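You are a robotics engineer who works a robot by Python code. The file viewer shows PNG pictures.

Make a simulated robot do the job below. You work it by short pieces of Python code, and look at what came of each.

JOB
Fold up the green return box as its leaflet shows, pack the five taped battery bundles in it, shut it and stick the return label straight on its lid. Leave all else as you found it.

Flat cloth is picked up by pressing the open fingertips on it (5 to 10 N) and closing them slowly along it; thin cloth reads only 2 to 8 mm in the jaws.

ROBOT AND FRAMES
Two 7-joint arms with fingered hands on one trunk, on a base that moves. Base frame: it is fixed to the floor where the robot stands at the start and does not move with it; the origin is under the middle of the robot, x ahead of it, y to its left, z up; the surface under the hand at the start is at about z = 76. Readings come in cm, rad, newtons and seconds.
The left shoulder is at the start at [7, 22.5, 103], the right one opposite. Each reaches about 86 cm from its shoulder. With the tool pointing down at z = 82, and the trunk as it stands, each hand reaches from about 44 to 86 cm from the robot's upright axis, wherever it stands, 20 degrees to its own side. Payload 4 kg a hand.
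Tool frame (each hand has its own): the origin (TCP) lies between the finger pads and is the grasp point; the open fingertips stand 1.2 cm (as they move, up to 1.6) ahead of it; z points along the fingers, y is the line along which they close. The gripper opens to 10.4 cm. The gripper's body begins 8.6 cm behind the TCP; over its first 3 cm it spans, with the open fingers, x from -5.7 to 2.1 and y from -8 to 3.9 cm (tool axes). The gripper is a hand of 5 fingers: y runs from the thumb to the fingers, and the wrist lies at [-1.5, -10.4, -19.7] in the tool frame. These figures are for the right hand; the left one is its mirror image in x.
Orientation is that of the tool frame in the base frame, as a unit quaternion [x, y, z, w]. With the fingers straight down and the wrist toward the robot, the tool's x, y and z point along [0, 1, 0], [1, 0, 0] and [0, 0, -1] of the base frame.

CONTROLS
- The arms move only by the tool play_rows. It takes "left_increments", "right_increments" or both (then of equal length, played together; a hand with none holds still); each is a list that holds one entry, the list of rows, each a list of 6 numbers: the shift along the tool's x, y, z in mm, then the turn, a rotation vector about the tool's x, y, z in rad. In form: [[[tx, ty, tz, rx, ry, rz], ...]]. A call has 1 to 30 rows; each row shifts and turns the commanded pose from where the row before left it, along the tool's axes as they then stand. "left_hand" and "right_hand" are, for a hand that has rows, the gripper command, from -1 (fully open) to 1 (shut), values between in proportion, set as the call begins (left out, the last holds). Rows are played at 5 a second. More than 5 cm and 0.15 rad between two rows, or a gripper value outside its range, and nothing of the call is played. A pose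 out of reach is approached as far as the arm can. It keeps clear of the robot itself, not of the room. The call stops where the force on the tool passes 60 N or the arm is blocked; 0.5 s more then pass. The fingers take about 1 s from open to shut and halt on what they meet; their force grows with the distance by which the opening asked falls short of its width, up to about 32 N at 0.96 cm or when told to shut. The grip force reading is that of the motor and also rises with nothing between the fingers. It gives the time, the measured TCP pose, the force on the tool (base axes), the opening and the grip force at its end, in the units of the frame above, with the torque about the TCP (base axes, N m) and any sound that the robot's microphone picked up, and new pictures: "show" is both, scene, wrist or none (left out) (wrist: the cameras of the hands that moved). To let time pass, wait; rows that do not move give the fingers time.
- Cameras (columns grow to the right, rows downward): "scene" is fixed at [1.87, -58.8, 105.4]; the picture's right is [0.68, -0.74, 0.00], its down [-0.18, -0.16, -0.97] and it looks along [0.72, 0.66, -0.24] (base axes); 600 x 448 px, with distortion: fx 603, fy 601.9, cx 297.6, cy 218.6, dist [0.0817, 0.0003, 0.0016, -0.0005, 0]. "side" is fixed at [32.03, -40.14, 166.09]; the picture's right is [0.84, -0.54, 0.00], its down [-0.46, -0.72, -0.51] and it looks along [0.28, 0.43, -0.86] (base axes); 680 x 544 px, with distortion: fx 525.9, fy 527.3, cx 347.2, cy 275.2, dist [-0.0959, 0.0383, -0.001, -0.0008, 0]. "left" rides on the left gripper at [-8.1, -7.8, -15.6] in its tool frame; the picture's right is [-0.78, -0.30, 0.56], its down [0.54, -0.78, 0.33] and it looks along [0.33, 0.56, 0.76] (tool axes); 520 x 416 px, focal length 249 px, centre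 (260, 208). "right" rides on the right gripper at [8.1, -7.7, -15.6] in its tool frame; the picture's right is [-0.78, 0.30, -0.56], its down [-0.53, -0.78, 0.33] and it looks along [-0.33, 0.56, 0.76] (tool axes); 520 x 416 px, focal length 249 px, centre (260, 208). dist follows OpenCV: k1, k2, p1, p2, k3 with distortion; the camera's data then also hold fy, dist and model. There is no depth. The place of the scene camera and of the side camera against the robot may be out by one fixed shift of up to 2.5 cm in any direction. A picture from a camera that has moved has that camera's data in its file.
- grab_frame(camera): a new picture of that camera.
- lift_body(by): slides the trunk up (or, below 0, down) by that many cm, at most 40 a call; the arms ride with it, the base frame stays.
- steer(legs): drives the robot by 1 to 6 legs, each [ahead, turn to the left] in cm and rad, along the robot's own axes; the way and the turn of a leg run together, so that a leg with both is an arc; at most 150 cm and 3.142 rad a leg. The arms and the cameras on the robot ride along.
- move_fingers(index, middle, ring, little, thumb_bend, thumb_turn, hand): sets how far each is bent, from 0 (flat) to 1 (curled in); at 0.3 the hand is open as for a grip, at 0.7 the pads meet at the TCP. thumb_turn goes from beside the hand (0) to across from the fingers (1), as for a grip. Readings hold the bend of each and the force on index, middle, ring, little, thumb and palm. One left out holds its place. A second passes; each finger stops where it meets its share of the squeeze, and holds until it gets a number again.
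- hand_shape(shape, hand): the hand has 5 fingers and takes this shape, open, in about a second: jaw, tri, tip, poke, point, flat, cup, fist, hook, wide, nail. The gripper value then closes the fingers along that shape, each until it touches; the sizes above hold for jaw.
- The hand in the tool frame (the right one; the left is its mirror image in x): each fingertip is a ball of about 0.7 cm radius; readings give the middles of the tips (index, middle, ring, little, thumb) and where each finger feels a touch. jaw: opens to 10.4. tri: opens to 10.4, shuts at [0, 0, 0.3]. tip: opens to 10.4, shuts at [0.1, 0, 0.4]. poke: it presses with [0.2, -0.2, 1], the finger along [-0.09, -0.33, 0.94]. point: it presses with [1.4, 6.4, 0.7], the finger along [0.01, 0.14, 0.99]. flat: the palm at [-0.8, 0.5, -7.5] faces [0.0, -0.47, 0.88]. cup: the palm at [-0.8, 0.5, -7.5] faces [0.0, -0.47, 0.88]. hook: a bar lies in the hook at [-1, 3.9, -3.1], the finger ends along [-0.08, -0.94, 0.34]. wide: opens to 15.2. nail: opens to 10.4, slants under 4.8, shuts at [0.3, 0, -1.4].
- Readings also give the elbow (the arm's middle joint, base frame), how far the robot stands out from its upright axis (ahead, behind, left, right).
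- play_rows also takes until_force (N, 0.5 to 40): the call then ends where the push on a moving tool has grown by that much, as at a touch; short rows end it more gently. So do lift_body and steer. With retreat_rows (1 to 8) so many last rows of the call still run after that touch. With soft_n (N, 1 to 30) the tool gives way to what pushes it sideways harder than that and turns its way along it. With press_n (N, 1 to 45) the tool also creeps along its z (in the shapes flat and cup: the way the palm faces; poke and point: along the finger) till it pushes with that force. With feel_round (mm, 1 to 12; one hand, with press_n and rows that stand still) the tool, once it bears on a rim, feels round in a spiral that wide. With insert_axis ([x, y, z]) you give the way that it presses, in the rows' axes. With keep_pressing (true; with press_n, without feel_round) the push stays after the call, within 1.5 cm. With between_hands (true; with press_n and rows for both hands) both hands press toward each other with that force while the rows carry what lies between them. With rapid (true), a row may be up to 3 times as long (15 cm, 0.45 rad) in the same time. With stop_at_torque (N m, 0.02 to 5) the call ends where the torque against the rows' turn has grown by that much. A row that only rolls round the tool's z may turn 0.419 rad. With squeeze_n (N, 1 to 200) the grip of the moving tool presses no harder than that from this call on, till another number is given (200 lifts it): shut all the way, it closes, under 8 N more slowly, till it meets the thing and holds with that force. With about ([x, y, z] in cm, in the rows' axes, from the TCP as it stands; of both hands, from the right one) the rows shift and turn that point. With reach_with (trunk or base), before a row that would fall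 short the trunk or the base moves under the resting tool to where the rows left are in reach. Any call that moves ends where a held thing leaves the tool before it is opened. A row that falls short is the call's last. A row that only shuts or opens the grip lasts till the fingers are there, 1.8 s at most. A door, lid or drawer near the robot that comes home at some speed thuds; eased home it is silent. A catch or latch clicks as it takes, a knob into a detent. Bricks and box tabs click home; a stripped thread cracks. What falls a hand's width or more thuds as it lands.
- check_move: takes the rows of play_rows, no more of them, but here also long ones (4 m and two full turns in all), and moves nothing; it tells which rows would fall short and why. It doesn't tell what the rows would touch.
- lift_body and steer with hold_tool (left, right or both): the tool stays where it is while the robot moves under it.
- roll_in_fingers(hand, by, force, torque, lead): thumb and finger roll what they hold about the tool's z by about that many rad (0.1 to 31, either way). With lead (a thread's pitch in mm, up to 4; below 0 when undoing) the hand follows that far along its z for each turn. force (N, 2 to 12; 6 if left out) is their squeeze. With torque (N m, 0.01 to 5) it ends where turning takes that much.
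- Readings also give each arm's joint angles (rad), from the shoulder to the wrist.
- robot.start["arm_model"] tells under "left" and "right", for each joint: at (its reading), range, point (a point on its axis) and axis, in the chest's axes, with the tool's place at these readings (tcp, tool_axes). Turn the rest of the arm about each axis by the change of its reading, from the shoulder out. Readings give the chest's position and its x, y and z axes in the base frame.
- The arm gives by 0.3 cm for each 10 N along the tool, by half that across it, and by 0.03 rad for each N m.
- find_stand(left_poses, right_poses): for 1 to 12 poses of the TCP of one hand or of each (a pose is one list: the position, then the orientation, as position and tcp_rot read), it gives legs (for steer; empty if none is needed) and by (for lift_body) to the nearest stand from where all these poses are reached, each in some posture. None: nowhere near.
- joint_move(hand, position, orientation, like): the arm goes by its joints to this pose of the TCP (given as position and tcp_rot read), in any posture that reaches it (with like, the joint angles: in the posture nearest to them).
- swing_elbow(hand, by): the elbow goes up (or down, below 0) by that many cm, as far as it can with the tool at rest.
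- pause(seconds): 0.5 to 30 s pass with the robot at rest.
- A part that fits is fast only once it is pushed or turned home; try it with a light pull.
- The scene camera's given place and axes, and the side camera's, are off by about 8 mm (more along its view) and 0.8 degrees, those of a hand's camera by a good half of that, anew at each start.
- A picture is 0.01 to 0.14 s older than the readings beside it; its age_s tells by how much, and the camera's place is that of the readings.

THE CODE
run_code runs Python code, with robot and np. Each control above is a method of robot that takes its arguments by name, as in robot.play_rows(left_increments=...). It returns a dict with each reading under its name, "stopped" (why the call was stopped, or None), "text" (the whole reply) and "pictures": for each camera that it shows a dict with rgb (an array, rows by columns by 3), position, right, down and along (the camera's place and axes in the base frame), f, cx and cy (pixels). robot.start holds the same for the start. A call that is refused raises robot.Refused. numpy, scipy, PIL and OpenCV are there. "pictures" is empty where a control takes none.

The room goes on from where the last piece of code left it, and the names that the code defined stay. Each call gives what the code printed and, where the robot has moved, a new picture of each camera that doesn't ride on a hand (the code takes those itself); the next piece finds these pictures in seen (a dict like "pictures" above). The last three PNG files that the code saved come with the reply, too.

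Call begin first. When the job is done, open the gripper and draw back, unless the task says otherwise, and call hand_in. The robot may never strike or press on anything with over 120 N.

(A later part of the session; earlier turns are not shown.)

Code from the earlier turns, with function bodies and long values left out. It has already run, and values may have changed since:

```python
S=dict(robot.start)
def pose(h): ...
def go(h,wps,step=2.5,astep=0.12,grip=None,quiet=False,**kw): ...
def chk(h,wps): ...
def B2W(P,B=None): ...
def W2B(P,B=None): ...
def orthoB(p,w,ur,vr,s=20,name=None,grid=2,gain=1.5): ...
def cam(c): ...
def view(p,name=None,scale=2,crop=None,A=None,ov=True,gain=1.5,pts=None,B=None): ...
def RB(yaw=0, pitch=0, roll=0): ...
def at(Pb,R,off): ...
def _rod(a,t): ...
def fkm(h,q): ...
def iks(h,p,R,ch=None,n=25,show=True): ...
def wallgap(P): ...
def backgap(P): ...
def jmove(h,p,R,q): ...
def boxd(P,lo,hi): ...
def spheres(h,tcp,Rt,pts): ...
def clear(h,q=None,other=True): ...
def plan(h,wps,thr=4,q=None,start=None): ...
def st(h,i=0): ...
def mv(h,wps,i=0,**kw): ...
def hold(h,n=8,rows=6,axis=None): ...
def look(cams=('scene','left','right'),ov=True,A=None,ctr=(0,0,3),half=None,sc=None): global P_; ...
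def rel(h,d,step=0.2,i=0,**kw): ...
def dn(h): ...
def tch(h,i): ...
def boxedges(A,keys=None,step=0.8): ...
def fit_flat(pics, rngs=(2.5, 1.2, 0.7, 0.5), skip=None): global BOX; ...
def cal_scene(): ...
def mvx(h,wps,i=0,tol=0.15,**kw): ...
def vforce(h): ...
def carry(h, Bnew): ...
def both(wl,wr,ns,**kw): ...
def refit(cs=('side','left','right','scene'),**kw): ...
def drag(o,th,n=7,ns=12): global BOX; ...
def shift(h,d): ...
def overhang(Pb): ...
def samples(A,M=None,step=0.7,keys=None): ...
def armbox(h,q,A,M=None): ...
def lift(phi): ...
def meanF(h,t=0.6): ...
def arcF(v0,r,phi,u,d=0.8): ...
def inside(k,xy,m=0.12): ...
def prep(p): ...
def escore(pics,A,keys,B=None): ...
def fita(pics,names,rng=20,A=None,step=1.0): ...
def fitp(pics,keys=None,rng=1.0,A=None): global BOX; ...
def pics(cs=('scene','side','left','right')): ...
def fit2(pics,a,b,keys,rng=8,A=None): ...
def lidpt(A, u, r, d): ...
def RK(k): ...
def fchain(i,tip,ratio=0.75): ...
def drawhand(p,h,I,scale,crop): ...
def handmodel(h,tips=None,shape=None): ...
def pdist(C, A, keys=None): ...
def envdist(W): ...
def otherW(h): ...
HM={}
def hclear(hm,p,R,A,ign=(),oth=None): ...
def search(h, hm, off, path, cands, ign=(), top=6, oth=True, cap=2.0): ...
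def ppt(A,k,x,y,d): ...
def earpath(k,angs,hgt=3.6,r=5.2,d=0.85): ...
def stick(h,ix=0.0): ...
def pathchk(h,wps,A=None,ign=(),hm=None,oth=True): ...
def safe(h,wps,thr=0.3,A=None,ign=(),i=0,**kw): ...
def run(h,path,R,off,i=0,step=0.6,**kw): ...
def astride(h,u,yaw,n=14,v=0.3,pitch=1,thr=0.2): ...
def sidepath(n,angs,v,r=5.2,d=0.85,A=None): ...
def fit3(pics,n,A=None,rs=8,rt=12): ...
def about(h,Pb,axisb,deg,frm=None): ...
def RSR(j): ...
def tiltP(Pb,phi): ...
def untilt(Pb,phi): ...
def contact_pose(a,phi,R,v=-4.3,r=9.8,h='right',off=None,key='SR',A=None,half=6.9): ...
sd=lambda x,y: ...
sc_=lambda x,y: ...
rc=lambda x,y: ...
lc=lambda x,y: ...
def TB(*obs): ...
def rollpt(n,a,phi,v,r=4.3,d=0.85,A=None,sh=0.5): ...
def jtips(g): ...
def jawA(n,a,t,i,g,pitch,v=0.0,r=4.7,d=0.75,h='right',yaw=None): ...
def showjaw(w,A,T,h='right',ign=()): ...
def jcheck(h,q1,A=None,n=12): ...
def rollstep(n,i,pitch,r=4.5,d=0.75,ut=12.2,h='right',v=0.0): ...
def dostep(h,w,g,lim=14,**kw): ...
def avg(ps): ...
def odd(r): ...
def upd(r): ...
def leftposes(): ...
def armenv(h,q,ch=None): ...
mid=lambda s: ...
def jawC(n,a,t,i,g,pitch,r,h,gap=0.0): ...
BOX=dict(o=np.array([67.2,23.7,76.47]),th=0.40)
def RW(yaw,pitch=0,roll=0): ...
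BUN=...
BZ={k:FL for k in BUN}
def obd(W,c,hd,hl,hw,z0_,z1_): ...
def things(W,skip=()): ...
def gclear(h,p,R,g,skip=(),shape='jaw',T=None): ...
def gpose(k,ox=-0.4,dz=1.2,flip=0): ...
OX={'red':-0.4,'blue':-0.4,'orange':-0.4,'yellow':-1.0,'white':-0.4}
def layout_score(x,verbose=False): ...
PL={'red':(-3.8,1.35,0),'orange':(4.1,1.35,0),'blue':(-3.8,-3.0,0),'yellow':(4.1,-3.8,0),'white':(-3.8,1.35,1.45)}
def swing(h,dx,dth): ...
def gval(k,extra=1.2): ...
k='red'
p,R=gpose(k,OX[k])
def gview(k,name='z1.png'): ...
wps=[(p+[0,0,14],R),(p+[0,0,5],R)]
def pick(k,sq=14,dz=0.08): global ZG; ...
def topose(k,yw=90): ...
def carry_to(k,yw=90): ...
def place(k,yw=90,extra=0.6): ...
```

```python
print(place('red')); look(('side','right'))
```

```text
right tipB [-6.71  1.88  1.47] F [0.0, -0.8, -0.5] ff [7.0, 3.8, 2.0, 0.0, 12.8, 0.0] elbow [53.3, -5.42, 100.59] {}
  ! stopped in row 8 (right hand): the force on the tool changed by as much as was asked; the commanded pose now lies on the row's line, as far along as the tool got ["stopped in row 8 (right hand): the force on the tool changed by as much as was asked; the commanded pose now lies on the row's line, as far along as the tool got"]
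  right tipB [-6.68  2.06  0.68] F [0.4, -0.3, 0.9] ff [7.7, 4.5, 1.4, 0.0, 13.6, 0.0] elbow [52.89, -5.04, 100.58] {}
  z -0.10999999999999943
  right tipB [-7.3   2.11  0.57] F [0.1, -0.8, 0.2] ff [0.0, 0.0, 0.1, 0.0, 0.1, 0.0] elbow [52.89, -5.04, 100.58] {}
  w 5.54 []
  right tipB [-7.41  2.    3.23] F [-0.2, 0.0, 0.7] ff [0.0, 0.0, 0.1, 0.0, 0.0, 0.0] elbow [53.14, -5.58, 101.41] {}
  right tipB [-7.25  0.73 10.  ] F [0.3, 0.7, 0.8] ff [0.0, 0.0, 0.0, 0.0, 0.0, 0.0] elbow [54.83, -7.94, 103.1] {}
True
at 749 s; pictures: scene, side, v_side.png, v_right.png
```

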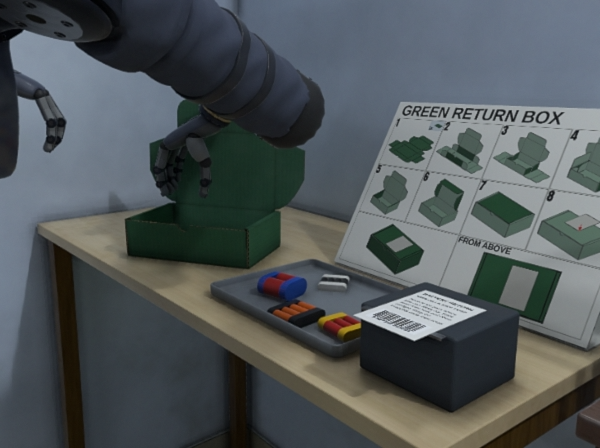

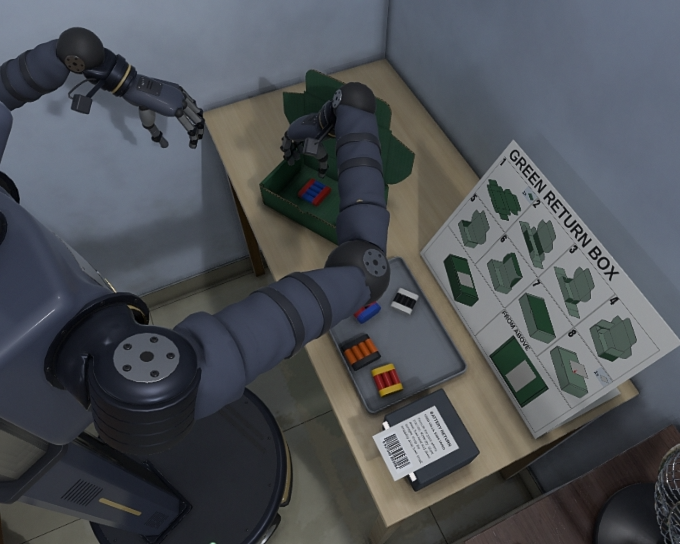

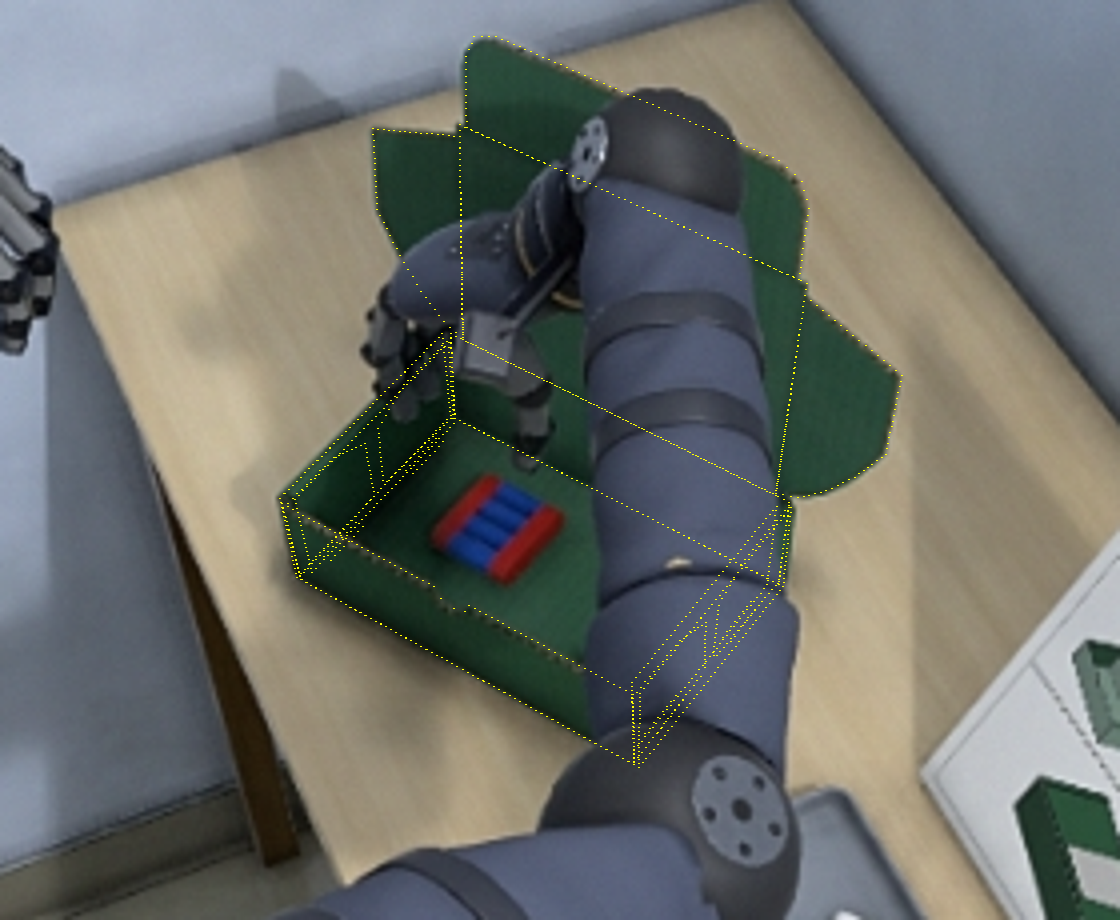

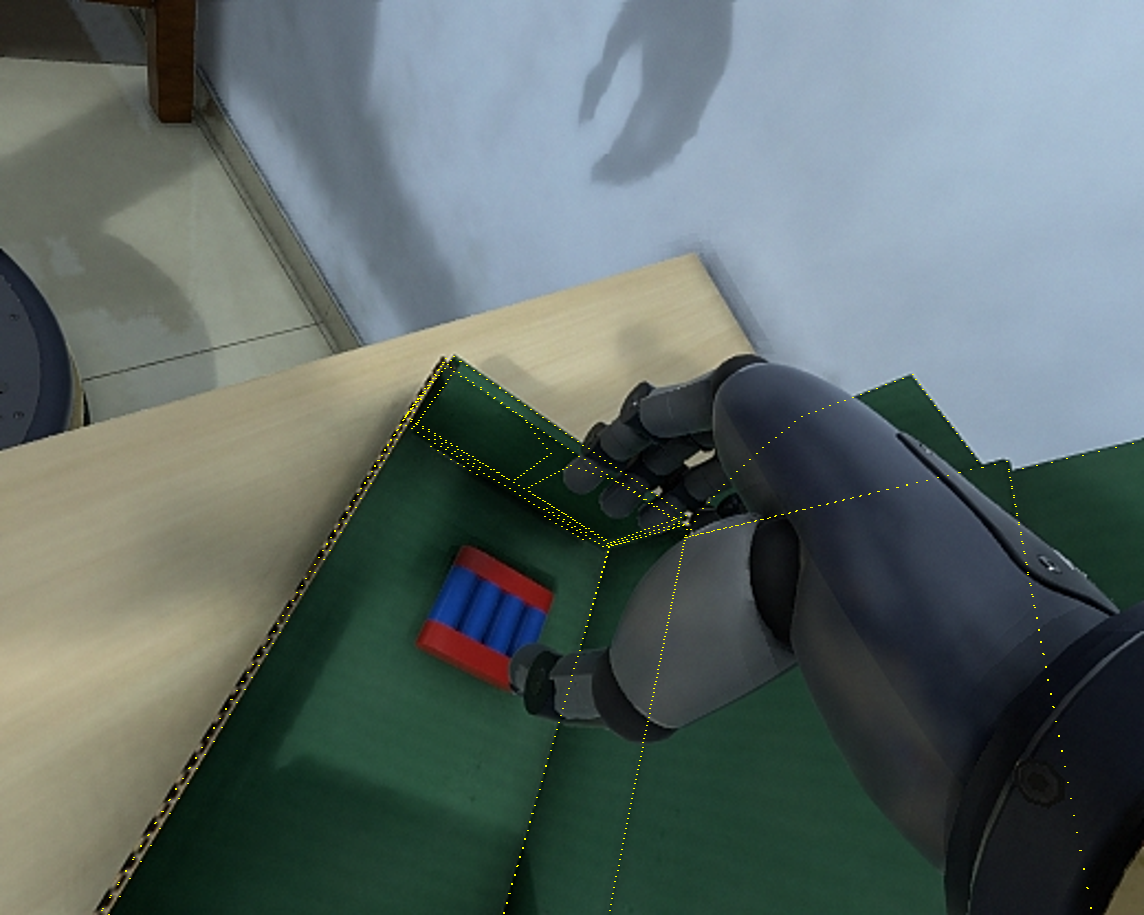

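```python
def boxview(name='z1.png',w=1.0,c='right'):
    pc=cam(c); orthoB(pc,w,(-13,13),(-9,9),s=40,name=name,gain=2.0); return pc
def pushback(k,vend):
    upd(robot.play_rows(right_increments=[[[0]*6]*3],right_hand=0.93)); HM['right']=handmodel('right')
    u,v,_=W2B(np.r_[BUN[k][0],76.47]); hw=BUN[k][3]/2; R=RB(90); ring=np.array(S['right_fingertips'][2])
    v0=v-hw-0.7-0.25
    wps=[at((u,v0+0.6,9),R,ring),at((u,v0,6),R,ring),at((u,v0,1.25),R,ring)]
    safe('right',wps[:2],i=2,thr=0.1)
    print(gclear('right',*wps[2],0.85))
    r=mv('right',wps[2:],i=2,step=0.6,until_force=2.5)
    mv('right',[at((u,vend-hw-0.68,1.2),R,ring)],i=2,step=0.3,until_force=4)
    rel('right',(0,-0.6,0.2),i=2,step=0.4); mv('right',[(B2W((u,-1.5,10.5)),R)],i=1,step=1.5)
    BUN[k][0]=B2W((u,vend,0))[:2]
pushback('red',3.9); pc=boxview()
```

```text
path [(0.67, 'F', 'ixD'), (3.74, 'iL', 'midP'), (3.74, 'tL', 'midP'), (3.81, 'L', 'palm')]
 plan right margin 0.67 err 0.00 {} q [ 1.03  0.27 -1.08  1.31  1.46 -1.27 -0.86] elbow [ 53.67 -12.3   99.25]
  right tipB [-3.9  -2.73  6.07] F [0.2, -0.2, 0.4] ff [0.0, 0.1, 0.0, 0.1, 0.0, 0.1] elbow [53.59, -12.83, 99.25] {}
[(0.27, 'red', 'ringD'), (0.37, 'F', 'ixP'), (2.89, 'iL', 'midP'), (3.14, 'tL', 'midP')]
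  right tipB [-3.67 -2.21  1.29] F [-1.0, -0.3, 0.1] ff [0.0, 0.1, 0.1, 0.0, 0.0, 0.0] elbow [52.49, -12.16, 97.53] {}
  right tipB [-3.6   0.41  1.47] F [-0.1, 0.1, 0.7] ff [0.0, 0.1, 0.4, 0.0, 0.1, 0.1] elbow [53.05, -9.31, 98.53] {}
  right tipB [-3.72 -0.16  1.64] F [-0.9, 0.4, 0.1] ff [0.0, 0.0, 0.1, 0.0, 0.0, 0.1] elbow [53.09, -10.0, 98.16] {}
  right tipB [-4.86 -0.6  10.11] F [0.2, -0.2, 0.2] ff [0.1, 0.0, 0.1, 0.1, 0.0, 0.1] elbow [54.52, -8.63, 102.76] {}
at 760 s; pictures: scene, side, z1.png
```

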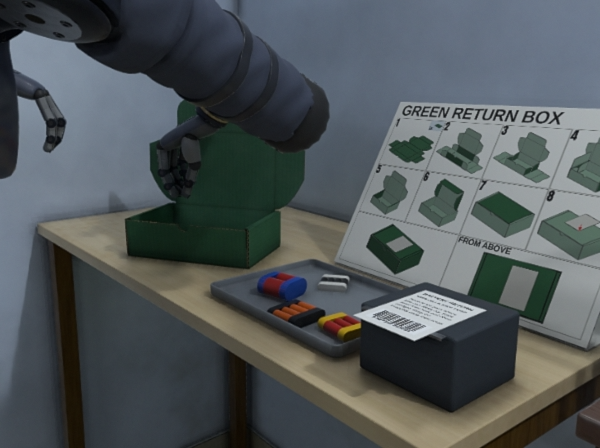

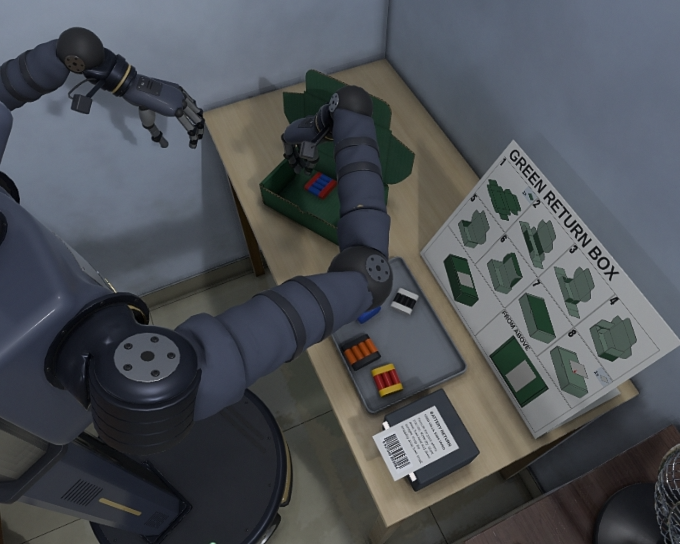

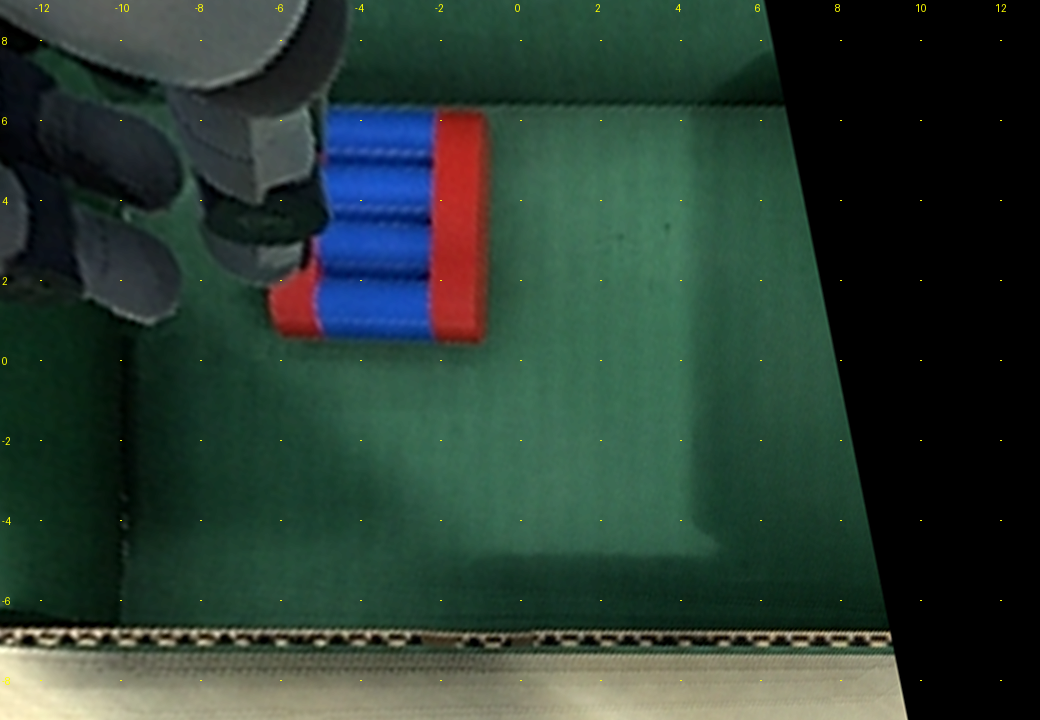

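```python
BUN['red'][0]=B2W((-3.5,3.4,0))[:2]
def goto_pick(k,hover=5):
    p,R=gpose(k,OX[k]); upd(robot.play_rows(right_increments=[[[0]*6]*2],right_hand=gval(k))); HM['right']=handmodel('right')
    p0,R0=pose('right')
    wps=[(B2W((13,-5,12.5)),RB(80)),(np.r_[p[:2],90],R),(p+[0,0,hover],R)]
    print('  final',gclear('right',p,R,gval(k),skip=(k,))); plan('right',wps+[(p,R)],thr=4)
    safe('right',wps,i=1,thr=0.5); print(S['right_joint angles']); return gview(k)
pc=goto_pick('blue',5.5)
```

```text
final [(0.42, 'rim', 'midM'), (1.98, 'orange', 'thD'), (3.94, 'white', 'thD'), (6.7, 'SR', 'litM')]
 plan right margin 0.54 err 0.00 {'tray': (0.3, 'hand')} q [ 0.61  1.03 -0.9   1.84  1.57 -1.04 -0.87] elbow [ 44.1  -36.59 100.69]
 path [(1.99, 'tray', 'midD'), (4.09, 'L', 'palm'), (4.16, 'iR', 'thD'), (4.16, 'tR', 'thD')]
 plan right margin 0.54 err 0.00 {} q [ 0.69  1.07 -0.85  1.92  1.62 -1.12 -0.78] elbow [ 44.68 -37.23 102.63]
  right tipB [ 17.51 -14.89   6.37] F [0.6, 0.2, -0.6] ff [0.0, 0.1, 0.0, 0.0, 0.0, 0.1] elbow [44.82, -37.21, 102.62] {}
[0.693, 1.07, -0.867, 1.908, 1.625, -1.108, -0.794]
at 766 s; pictures: scene, side, z1.png
```

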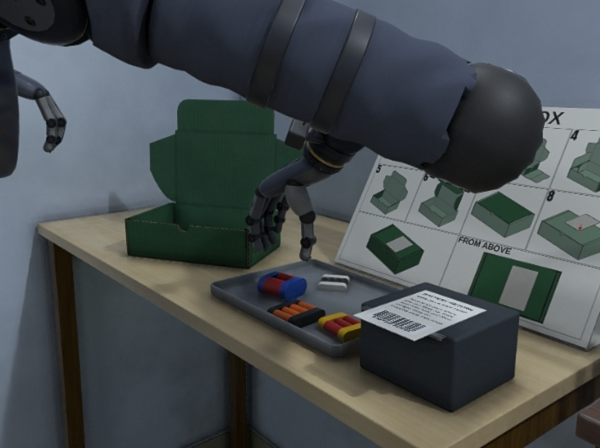

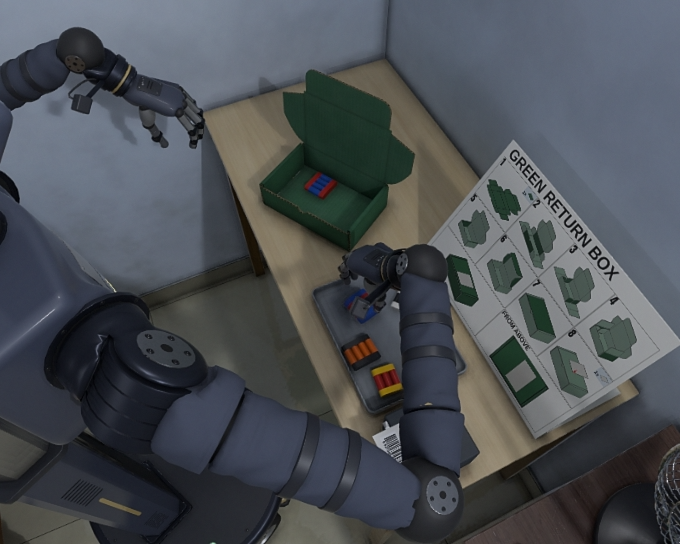

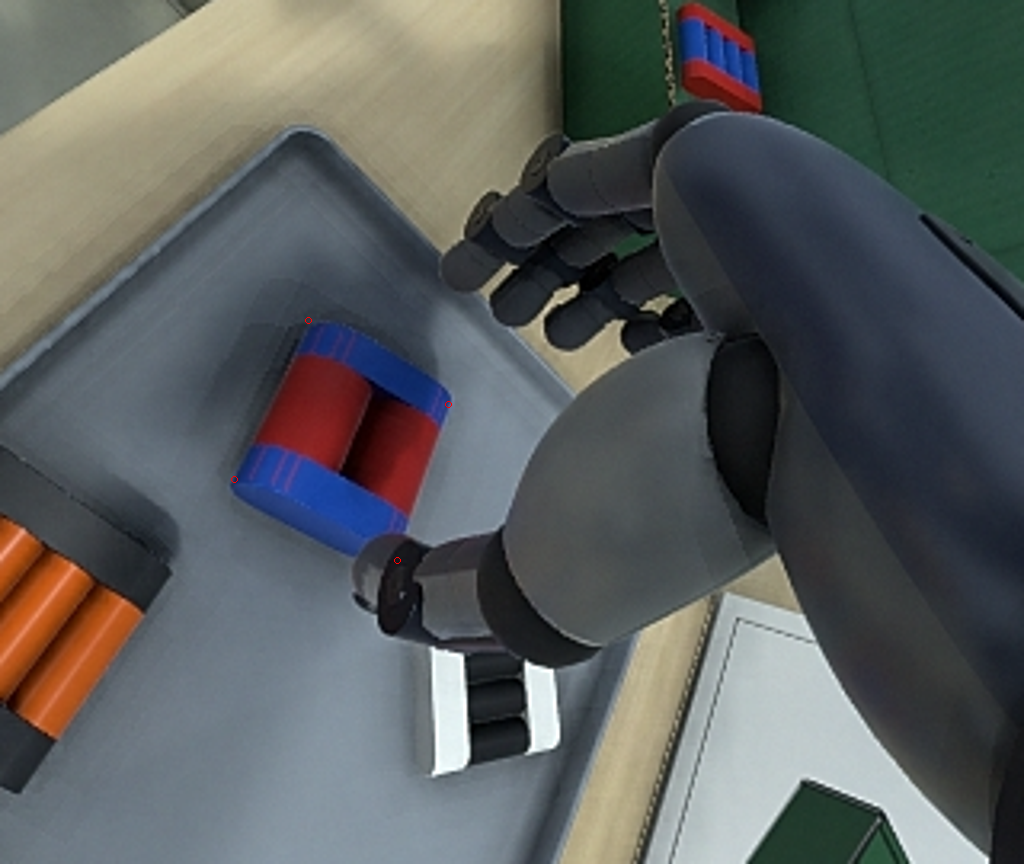

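```python
k='blue'; BUN[k][0]=np.array([60.55,-1.9]); p,R=gpose(k,OX[k],dz=1.7)
r=mv('right',[(p,R)],i=1,step=0.6,until_force=3)
assert not r['stopped']
r=upd(robot.play_rows(right_increments=[[[0]*6]*4],right_hand=1.0,squeeze_n=16)); st('right',1); print('  w',S['right_grip_width'],odd(r))
mv('right',[(pose('right')[0]+[0,0,4],R)],i=1,step=0.7); print('  w',S['right_grip_width'])
assert S['right_grip_width']>4
PL['blue']=(-3.7,-2.45,0.5)
carry_to('blue'); look(('side','right'))
```

```text
right tipB [ 17.63 -15.19   1.45] F [-1.2, 0.5, -0.5] ff [0.1, 0.1, 0.0, 0.0, 0.1, 0.1] elbow [44.15, -36.8, 101.23] {'tray': (0.9, 'hand')}
  right tipB [ 18.35 -15.55   1.55] F [-0.4, -0.4, 0.7] ff [8.5, 4.8, 2.0, 0.0, 15.3, 0.1] elbow [44.15, -36.8, 101.23] {'tray': (0.9, 'hand')}
  w 4.21 []
  right tipB [ 18.06 -15.57   5.57] F [0.6, -0.4, -1.1] ff [8.5, 4.8, 2.1, 0.1, 15.3, 0.0] elbow [44.87, -36.93, 102.83] {}
  w 4.15
  final [(0.43, 'iL', 'midP'), (0.77, 'red', 'ringD'), (0.81, 'eFL', 'midP'), (1.11, 'SL', 'midP')]
 path [(2.22, 'tray', 'midD'), (2.41, 'iL', 'midM'), (2.41, 'tL', 'midM'), (2.95, 'SL', 'midM')]
 plan right margin 0.54 err 0.00 {} q [ 1.1   0.21 -1.08  1.18  1.49 -1.29 -0.9 ] elbow [ 54.26  -9.87 101.16]
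  right tipB [-6.37 -1.6   7.56] F [-0.8, -0.6, -1.0] ff [8.9, 4.9, 2.0, 0.0, 15.6, 0.1] elbow [54.13, -9.98, 101.0] {}
  w 4.21 [1.08, 0.208, -1.065, 1.185, 1.468, -1.293, -0.904]
at 777 s; pictures: scene, side, v_side.png, v_right.png
```

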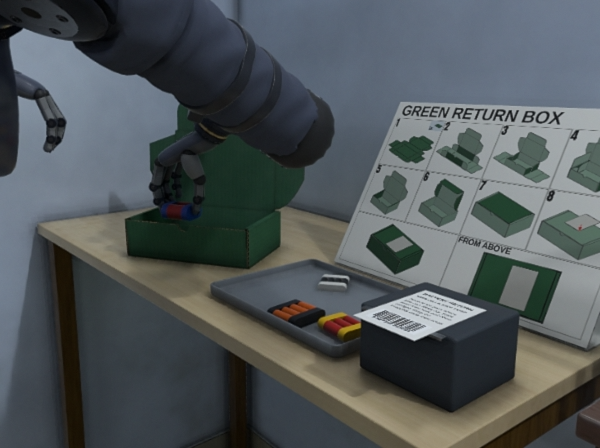

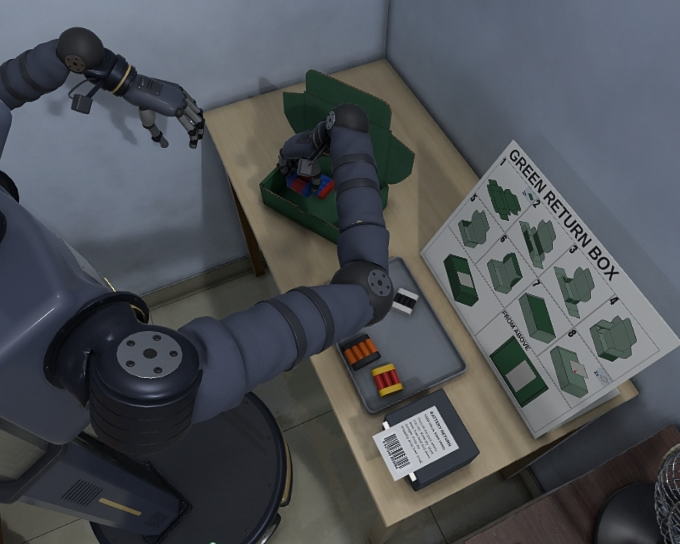

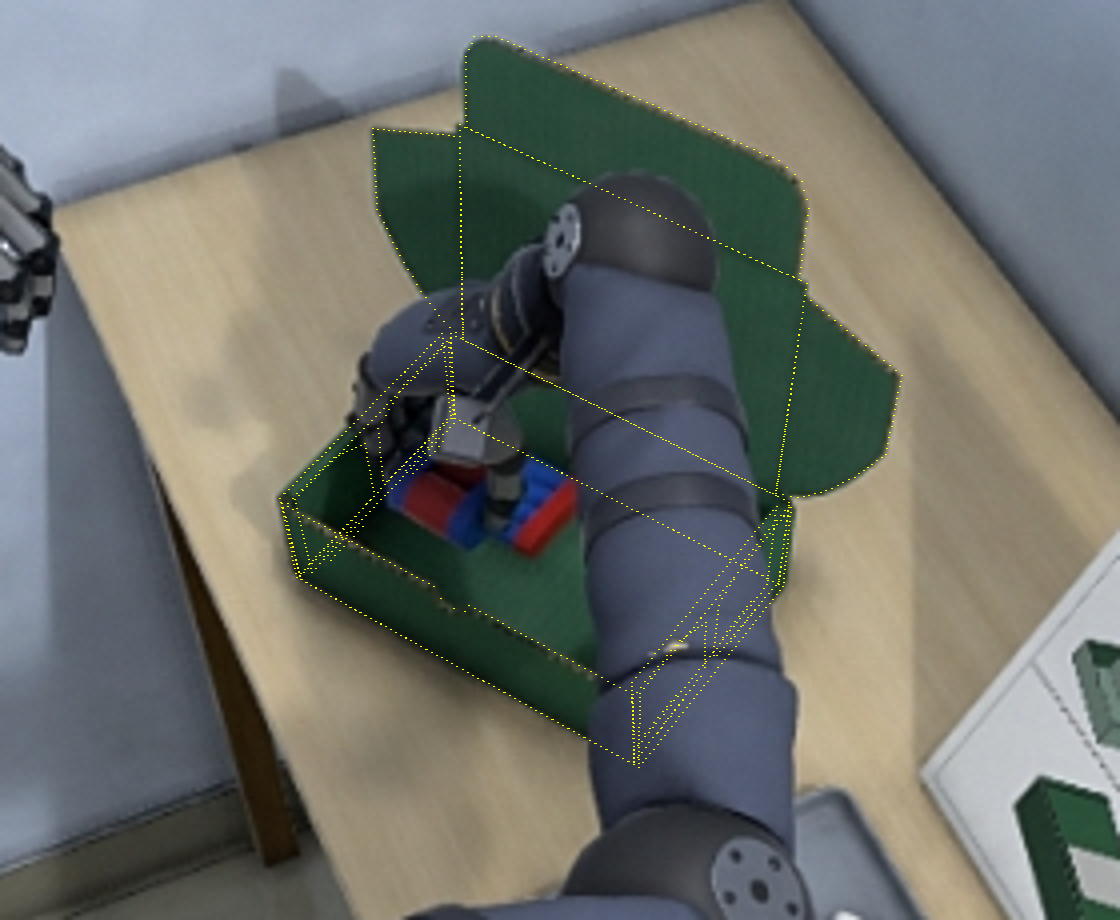

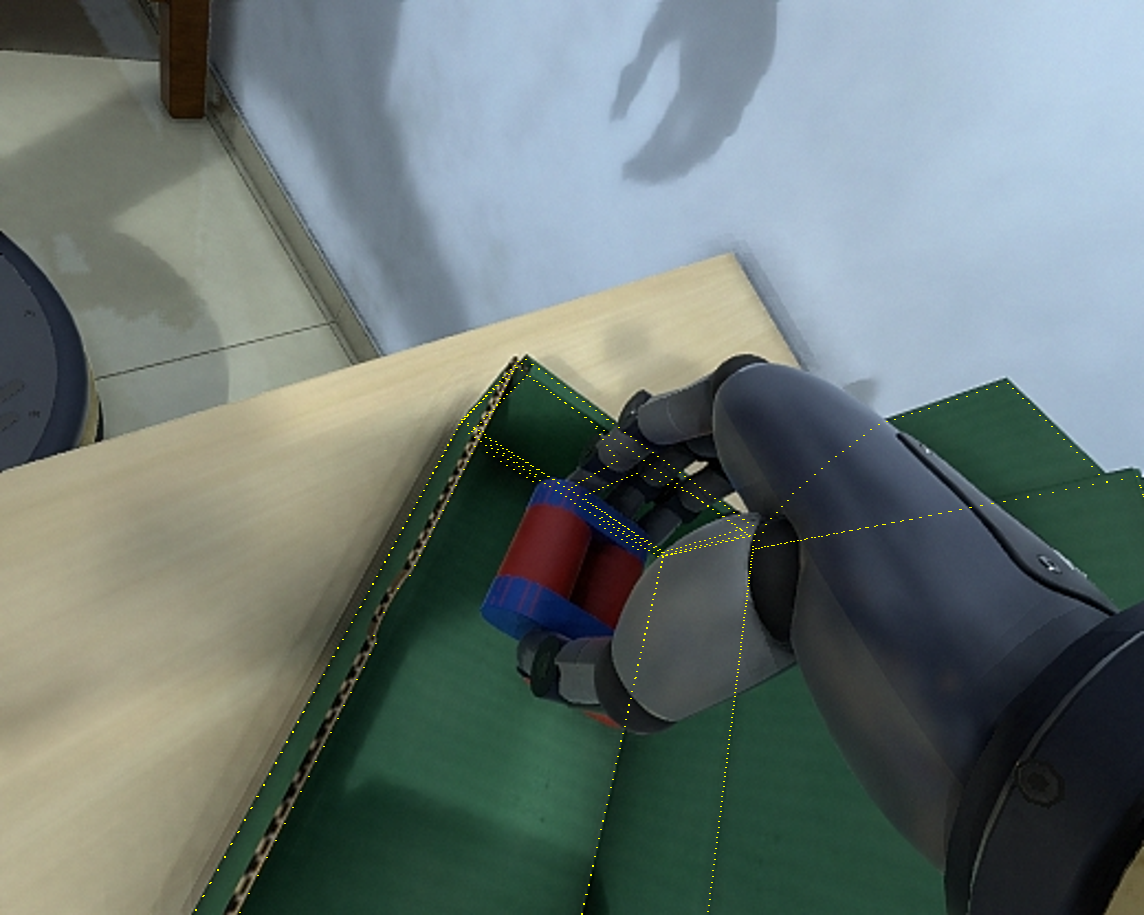

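```python
def place(k,yw=90,extra=0.6,slide=0):
    p,R=topose(k,yw); u,v,w=PL[k]
    r=mv('right',[(p+[0,0,0.8],R)],i=1,step=0.8,until_force=3)
    if r['stopped']: return False
    r=go('right',[(p+[0,0,-0.8],R)],step=0.15,until_force=2.0,quiet=True); st('right',1); print('  z',pose('right')[0][2]-p[2],bool(r['stopped']))
    if not r['stopped'] or pose('right')[0][2]-p[2]>0.45: return False
    if slide:
        rel('right',(0,slide,0.08),i=1,step=0.2,until_force=3); v+=slide
    r=upd(robot.play_rows(right_increments=[[[0]*6]*3],right_hand=gval(k,extra))); st('right',1); print('  w',S['right_grip_width'],odd(r))
    BUN[k][0]=B2W((u,v,0))[:2]; BUN[k][1]=np.degrees(BOX['th'])+yw; BZ[k]=76.47+(w if w>1 else 0)
    p1=pose('right')[0]; mv('right',[(p1+[0,0,3],R)],i=1,step=0.5); mv('right',[(B2W((u,min(v,-0.5),10.5)),R)],i=1,step=1.5); return True
PL['blue']=(-3.7,-2.55,0.5)
if place('blue',slide=0.7):
    mv('right',[(B2W((-8,-3,12)),RB(80))],i=1,step=1.5); pc=boxview()
```

```text
right tipB [-6.53 -1.87  2.02] F [0.3, -0.8, -1.5] ff [8.8, 5.0, 2.1, 0.0, 15.5, 0.1] elbow [53.02, -9.78, 99.16] {}
  right tipB [-6.67 -1.84  1.56] F [0.6, -0.1, 0.1] ff [8.7, 5.0, 1.9, 0.0, 15.7, 0.0] elbow [52.99, -9.46, 98.36] {}
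  z 0.28999999999999204 True
  right tipB [-6.62 -1.2   1.52] F [0.2, 1.3, -0.9] ff [8.6, 5.2, 2.3, 0.1, 16.0, 0.0] elbow [52.99, -8.57, 99.05] {}
  right tipB [-7.27 -1.35  1.53] F [-0.6, -0.7, 0.5] ff [0.0, 0.1, 0.2, 0.0, 0.1, 0.0] elbow [53.16, -8.69, 98.91] {}
  w 5.61 []
  right tipB [-7.37 -1.11  4.52] F [-0.5, -0.4, -0.6] ff [0.0, 0.0, 0.0, 0.0, 0.1, 0.0] elbow [53.57, -9.06, 99.87] {}
  right tipB [-7.11 -0.76 10.27] F [1.2, -0.1, -0.1] ff [0.1, 0.0, 0.0, 0.0, 0.0, 0.2] elbow [54.36, -9.24, 102.03] {}
  right tipB [-11.27  -1.58  11.58] F [1.1, 0.2, 0.9] ff [0.0, 0.0, 0.1, 0.1, 0.1, 0.0] elbow [54.6, -8.57, 102.23] {}
at 789 s; pictures: scene, side, z1.png
```

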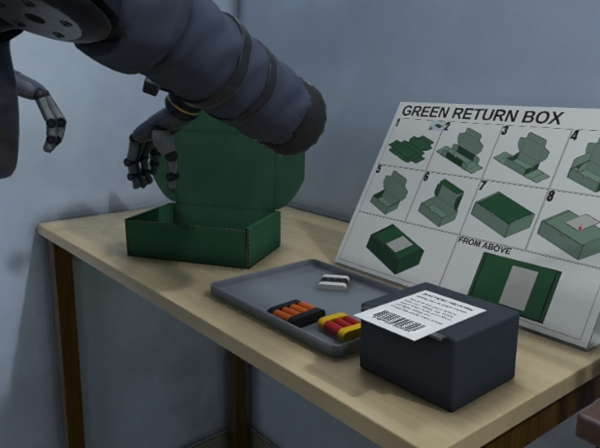

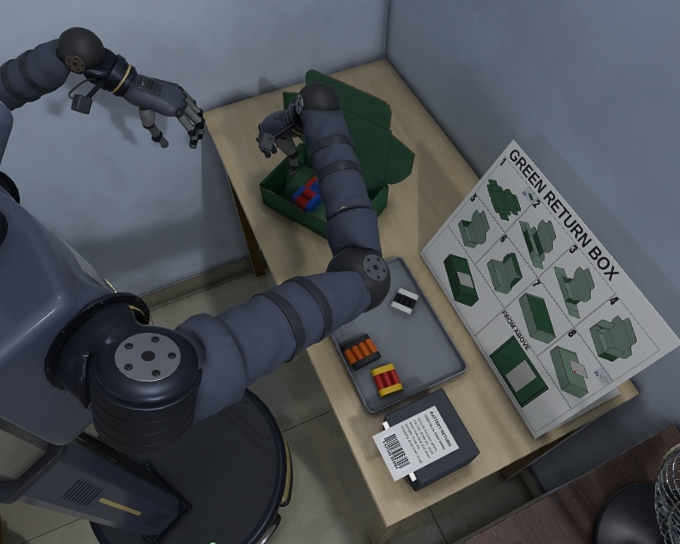

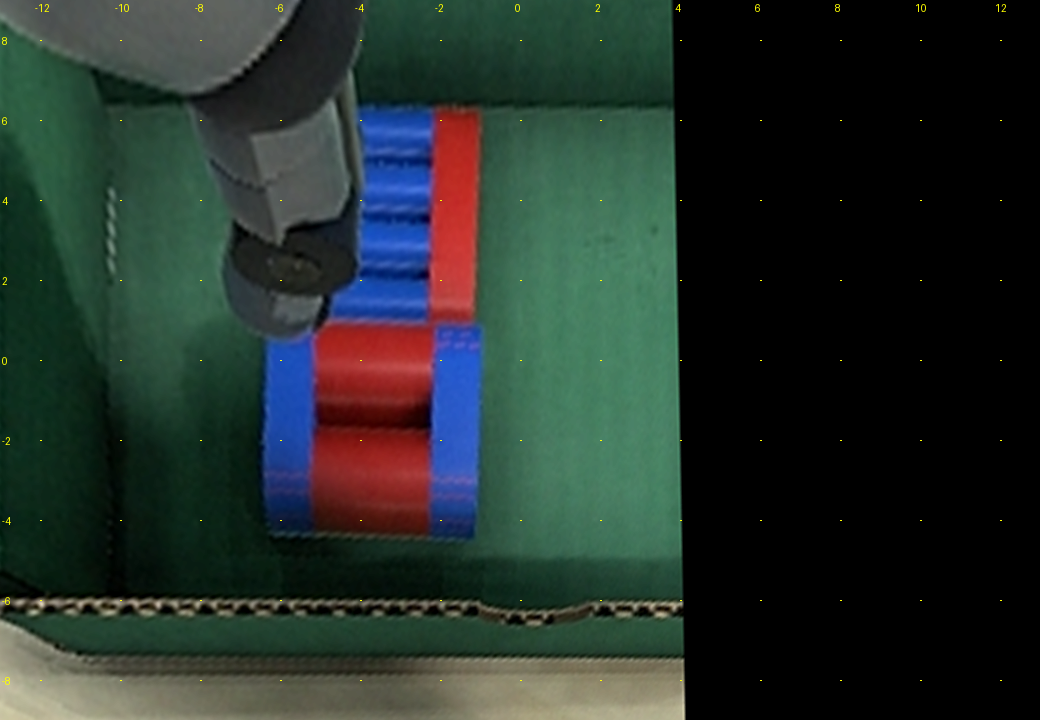

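```python
k='yellow'; 
for ox,hd in ((-1.0,-12),(-1.3,-8),(-1.5,-5)):
    BUN[k][1]=hd; p,R=gpose(k,ox); print(ox,hd,gclear('right',p,R,gval(k),skip=(k,)))
BUN[k][1]=-9; OX[k]=-1.3; p,R=gpose(k,OX[k])
wps=[(B2W((13,-5,12.5)),RB(70)),(np.array([59,-8,88.]),RW(40)),(np.r_[p[:2]+[0,1.5],86],R),(p+[0,0,4.5],R),(p,R)]
plan('right',wps,thr=4); print(chk('right',wps)); print(pathchk('right',wps[:-1]))
```

```text
-1.0 -12 [(0.13, 'rim', 'litD'), (0.76, 'disp', 'litP'), (2.12, 'orange', 'thD'), (9.35, 'white', 'ixM')]
-1.3 -8 [(0.2, 'rim', 'thD'), (1.3, 'disp', 'palm'), (2.08, 'orange', 'thD'), (8.91, 'white', 'ixM')]
-1.5 -5 [(0.13, 'rim', 'thD'), (1.54, 'disp', 'palm'), (2.07, 'orange', 'thD'), (8.63, 'white', 'ixM')]
 plan right margin 0.00 err 1.37 {'tray': (0.3, 'hand'), 'disp': (1.6, 'hand')} q [ 0.3   1.37 -0.99  2.38  0.25 -1.3   1.71] elbow [ 37.83 -43.4  107.79]
right hand would fall short: row 3 (row 3: joint 4 at its end (1 is at the shoulder); short by 1.2 cm and 0.14 rad; another posture of the arm reaches the last pose; with reach_with the robot looks for a place from which the rows are in reach)
right fingertips at the last pose, as now bent (base frame): [[60.0, -15.2, 77.3], [59.7, -16.9, 77.3], [59.6, -18.5, 77.6], [59.6, -20.0, 78.9], [52.8, -14.7, 77.4]]
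 path [(1.03, 'tray', 'ixD'), (1.56, 'disp', 'litM'), (4.38, 'iL', 'ixD'), (4.38, 'tL', 'ixD')]
1.03
at 789 s; pictures: scene, side
```

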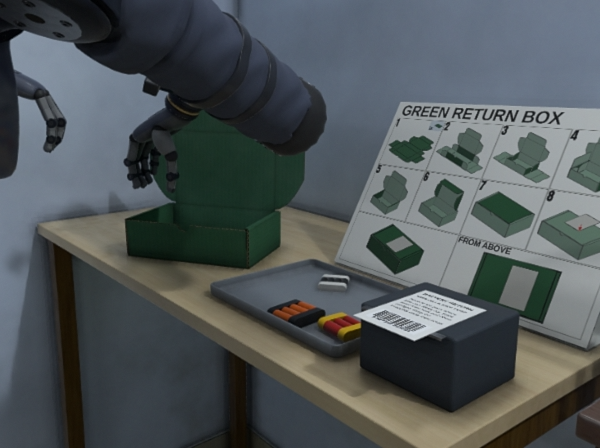

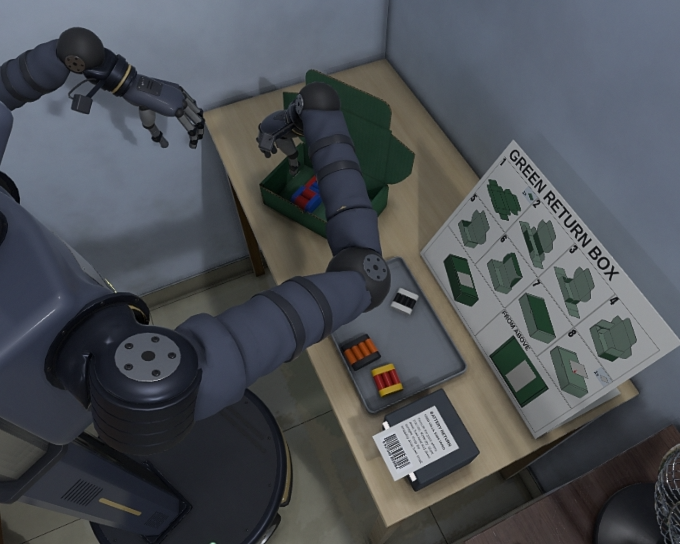

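```python
upd(robot.play_rows(right_increments=[[[0]*6]*2],right_hand=gval(k,1.0))); HM['right']=handmodel('right')
safe('right',[(B2W((13,-5,13)),RB(70)),(np.array([66,-4,90.]),RW(45))],i=1,thr=1.5)
r=upd(robot.steer(legs=[[-9,0]])); print(r['stopped'],S['robot x, y, heading'],pose('right')[0])
p,R=gpose(k,OX[k])
wps=[(np.r_[p[:2]+[0,2.0],87],R),(p+[0,0,4.5],R)]
plan('right',wps+[(p,R)],thr=4); print(chk('right',wps+[(p,R)])[:120])
safe('right',wps,i=1,thr=0.5); print(S['right_joint angles']); BUN[k][1]=-12; pc=gview(k); BUN[k][1]=-9
```

```text
path [(4.28, 'iL', 'ixD'), (4.28, 'tL', 'ixD'), (4.36, 'SL', 'ixD'), (4.77, 'eFL', 'ixD')]
 plan right margin 0.42 err 0.00 {} q [ 0.79  1.18 -0.84  2.1   1.11 -1.08  0.36] elbow [ 44.18 -39.16 106.36]
  right tipB [24.73 -9.   13.1 ] F [0.6, 0.1, 0.0] ff [0.0, 0.0, 0.1, 0.0, 0.0, 0.1] elbow [44.73, -38.81, 105.68] {}
None [2.51, 2.41, 0.31] [57.66 -6.47 89.86]
 plan right margin 0.25 err 0.00 {'tray': (0.3, 'hand'), 'disp': (1.6, 'hand')} q [ 0.45  1.16 -0.89  2.13  0.39 -1.33  1.45] elbow [ 32.31 -42.74 102.45]
every row is in reach
right fingertips at the last pose, as now bent (base frame): [[59.5, -15.3, 77.5], [59.4, -17.0, 7
 path [(0.95, 'tray', 'ixD'), (1.46, 'disp', 'litM'), (4.85, 'table', 'ixD'), (14.39, 'leaf', 'midM')]
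 plan right margin 0.25 err 0.00 {} q [ 0.51  1.2  -0.84  2.21  0.49 -1.41  1.42] elbow [ 32.71 -43.28 104.18]
  right tipB [ 34.34 -24.11   5.41] F [-0.8, 0.2, -0.3] ff [0.0, 0.0, 0.0, 0.0, 0.1, 0.0] elbow [32.3, -43.32, 103.59] {'disp': (3.1, 'hand')}
[0.48, 1.194, -0.817, 2.211, 0.482, -1.412, 1.414]
at 798 s; pictures: scene, side, z1.png
```

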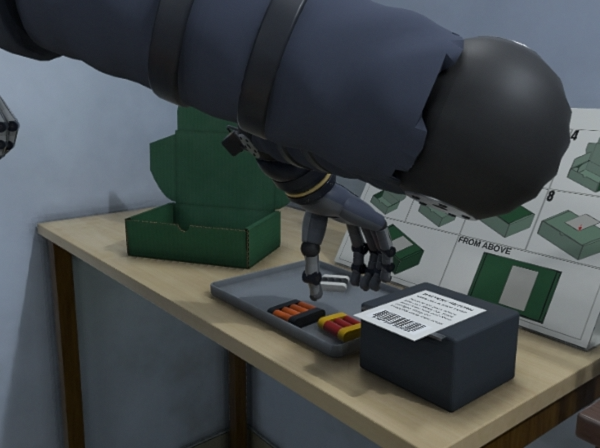

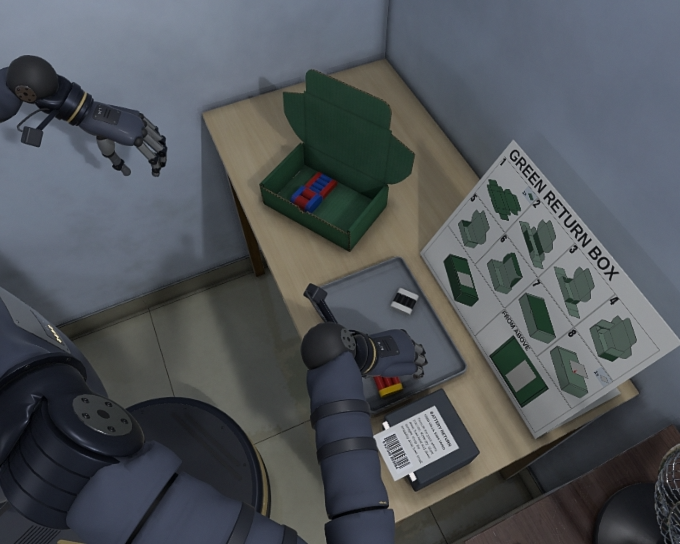

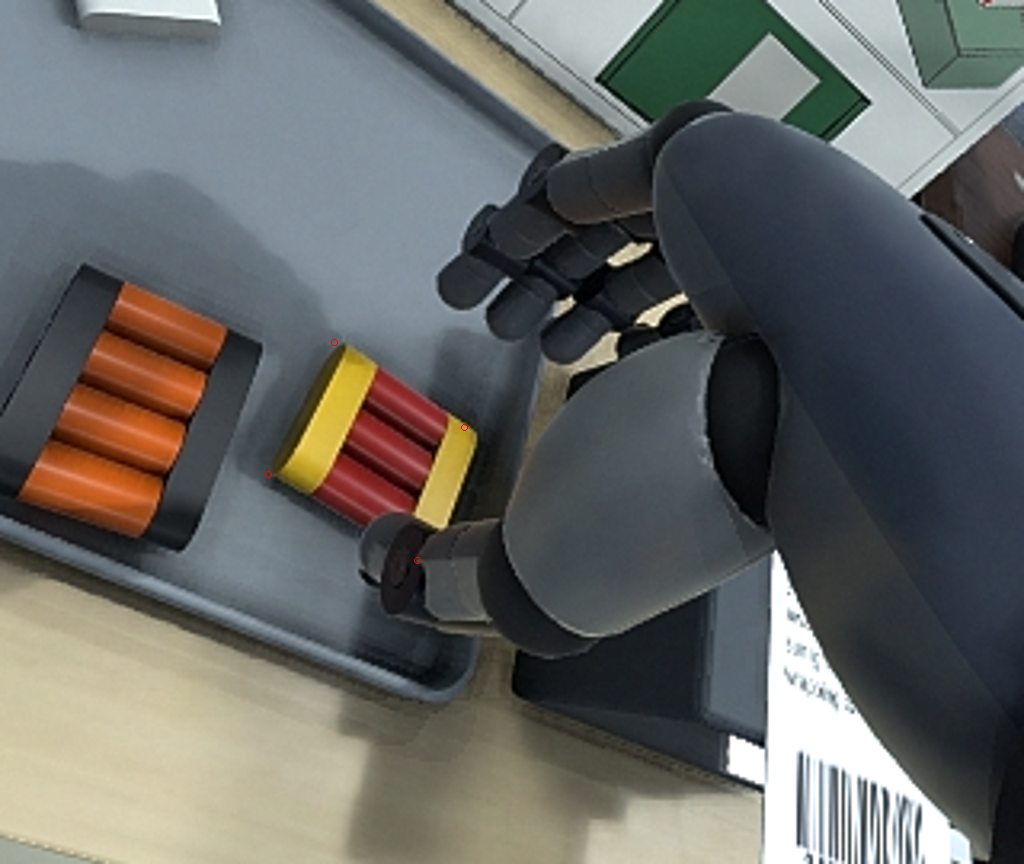

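```python
BUN[k][0]=np.array([56.15,-16.7])
def pick(k,sq=14,dz=0.05):
    p,R=gpose(k,OX[k])
    r=mv('right',[(p+[0,0,1.0],R)],i=1,step=0.6,until_force=3)
    if r['stopped']: return False
    r=go('right',[(p+[0,0,-0.7],R)],step=0.15,until_force=2.0,quiet=True); st('right',1); zt=pose('right')[0][2]; print('  touch z',zt,'planned',p[2])
    if zt>p[2]+0.35: print('  stopped high'); return False
    r=upd(robot.play_rows(right_increments=[[[0]*6]*4],right_hand=1.0,squeeze_n=sq)); st('right',1); print('  w',S['right_grip_width'],odd(r))
    mv('right',[(pose('right')[0]+[0,0,1.5],R)],i=1,step=0.4); print('  w',S['right_grip_width']); return True
print(pick(k,sq=10)); view(cam('right'),'z1.png',3.2,(120,130,440,400),ov=False)
```

```text
right tipB [ 34.23 -23.93   1.89] F [-0.6, 0.4, -0.2] ff [0.0, 0.0, 0.0, 0.0, 0.0, 0.0] elbow [32.26, -42.95, 102.94] {'tray': (1.3, 'hand'), 'disp': (1.5, 'hand')}
  right tipB [ 34.14 -24.06   0.72] F [-0.2, 0.0, 1.6] ff [0.0, 0.0, 0.0, 0.0, 0.6, 0.0] elbow [32.25, -42.92, 101.8] {'tray': (0.1, 'hand'), 'disp': (1.6, 'hand')}
  touch z 77.58 planned 77.8
  right tipB [ 33.71 -24.84   0.83] F [0.6, 0.0, 0.4] ff [6.0, 2.4, 1.9, 0.0, 9.9, 0.1] elbow [32.06, -42.57, 102.15] {'tray': (0.1, 'hand'), 'disp': (1.5, 'hand')}
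  w 3.69 []
  right tipB [ 33.66 -24.74   2.31] F [0.1, -0.6, -0.8] ff [5.5, 2.7, 1.1, 0.1, 9.5, 0.0] elbow [32.2, -43.51, 103.01] {'tray': (1.6, 'hand'), 'disp': (1.5, 'hand')}
  w 3.69
True
at 805 s; pictures: scene, side, z1.png
```

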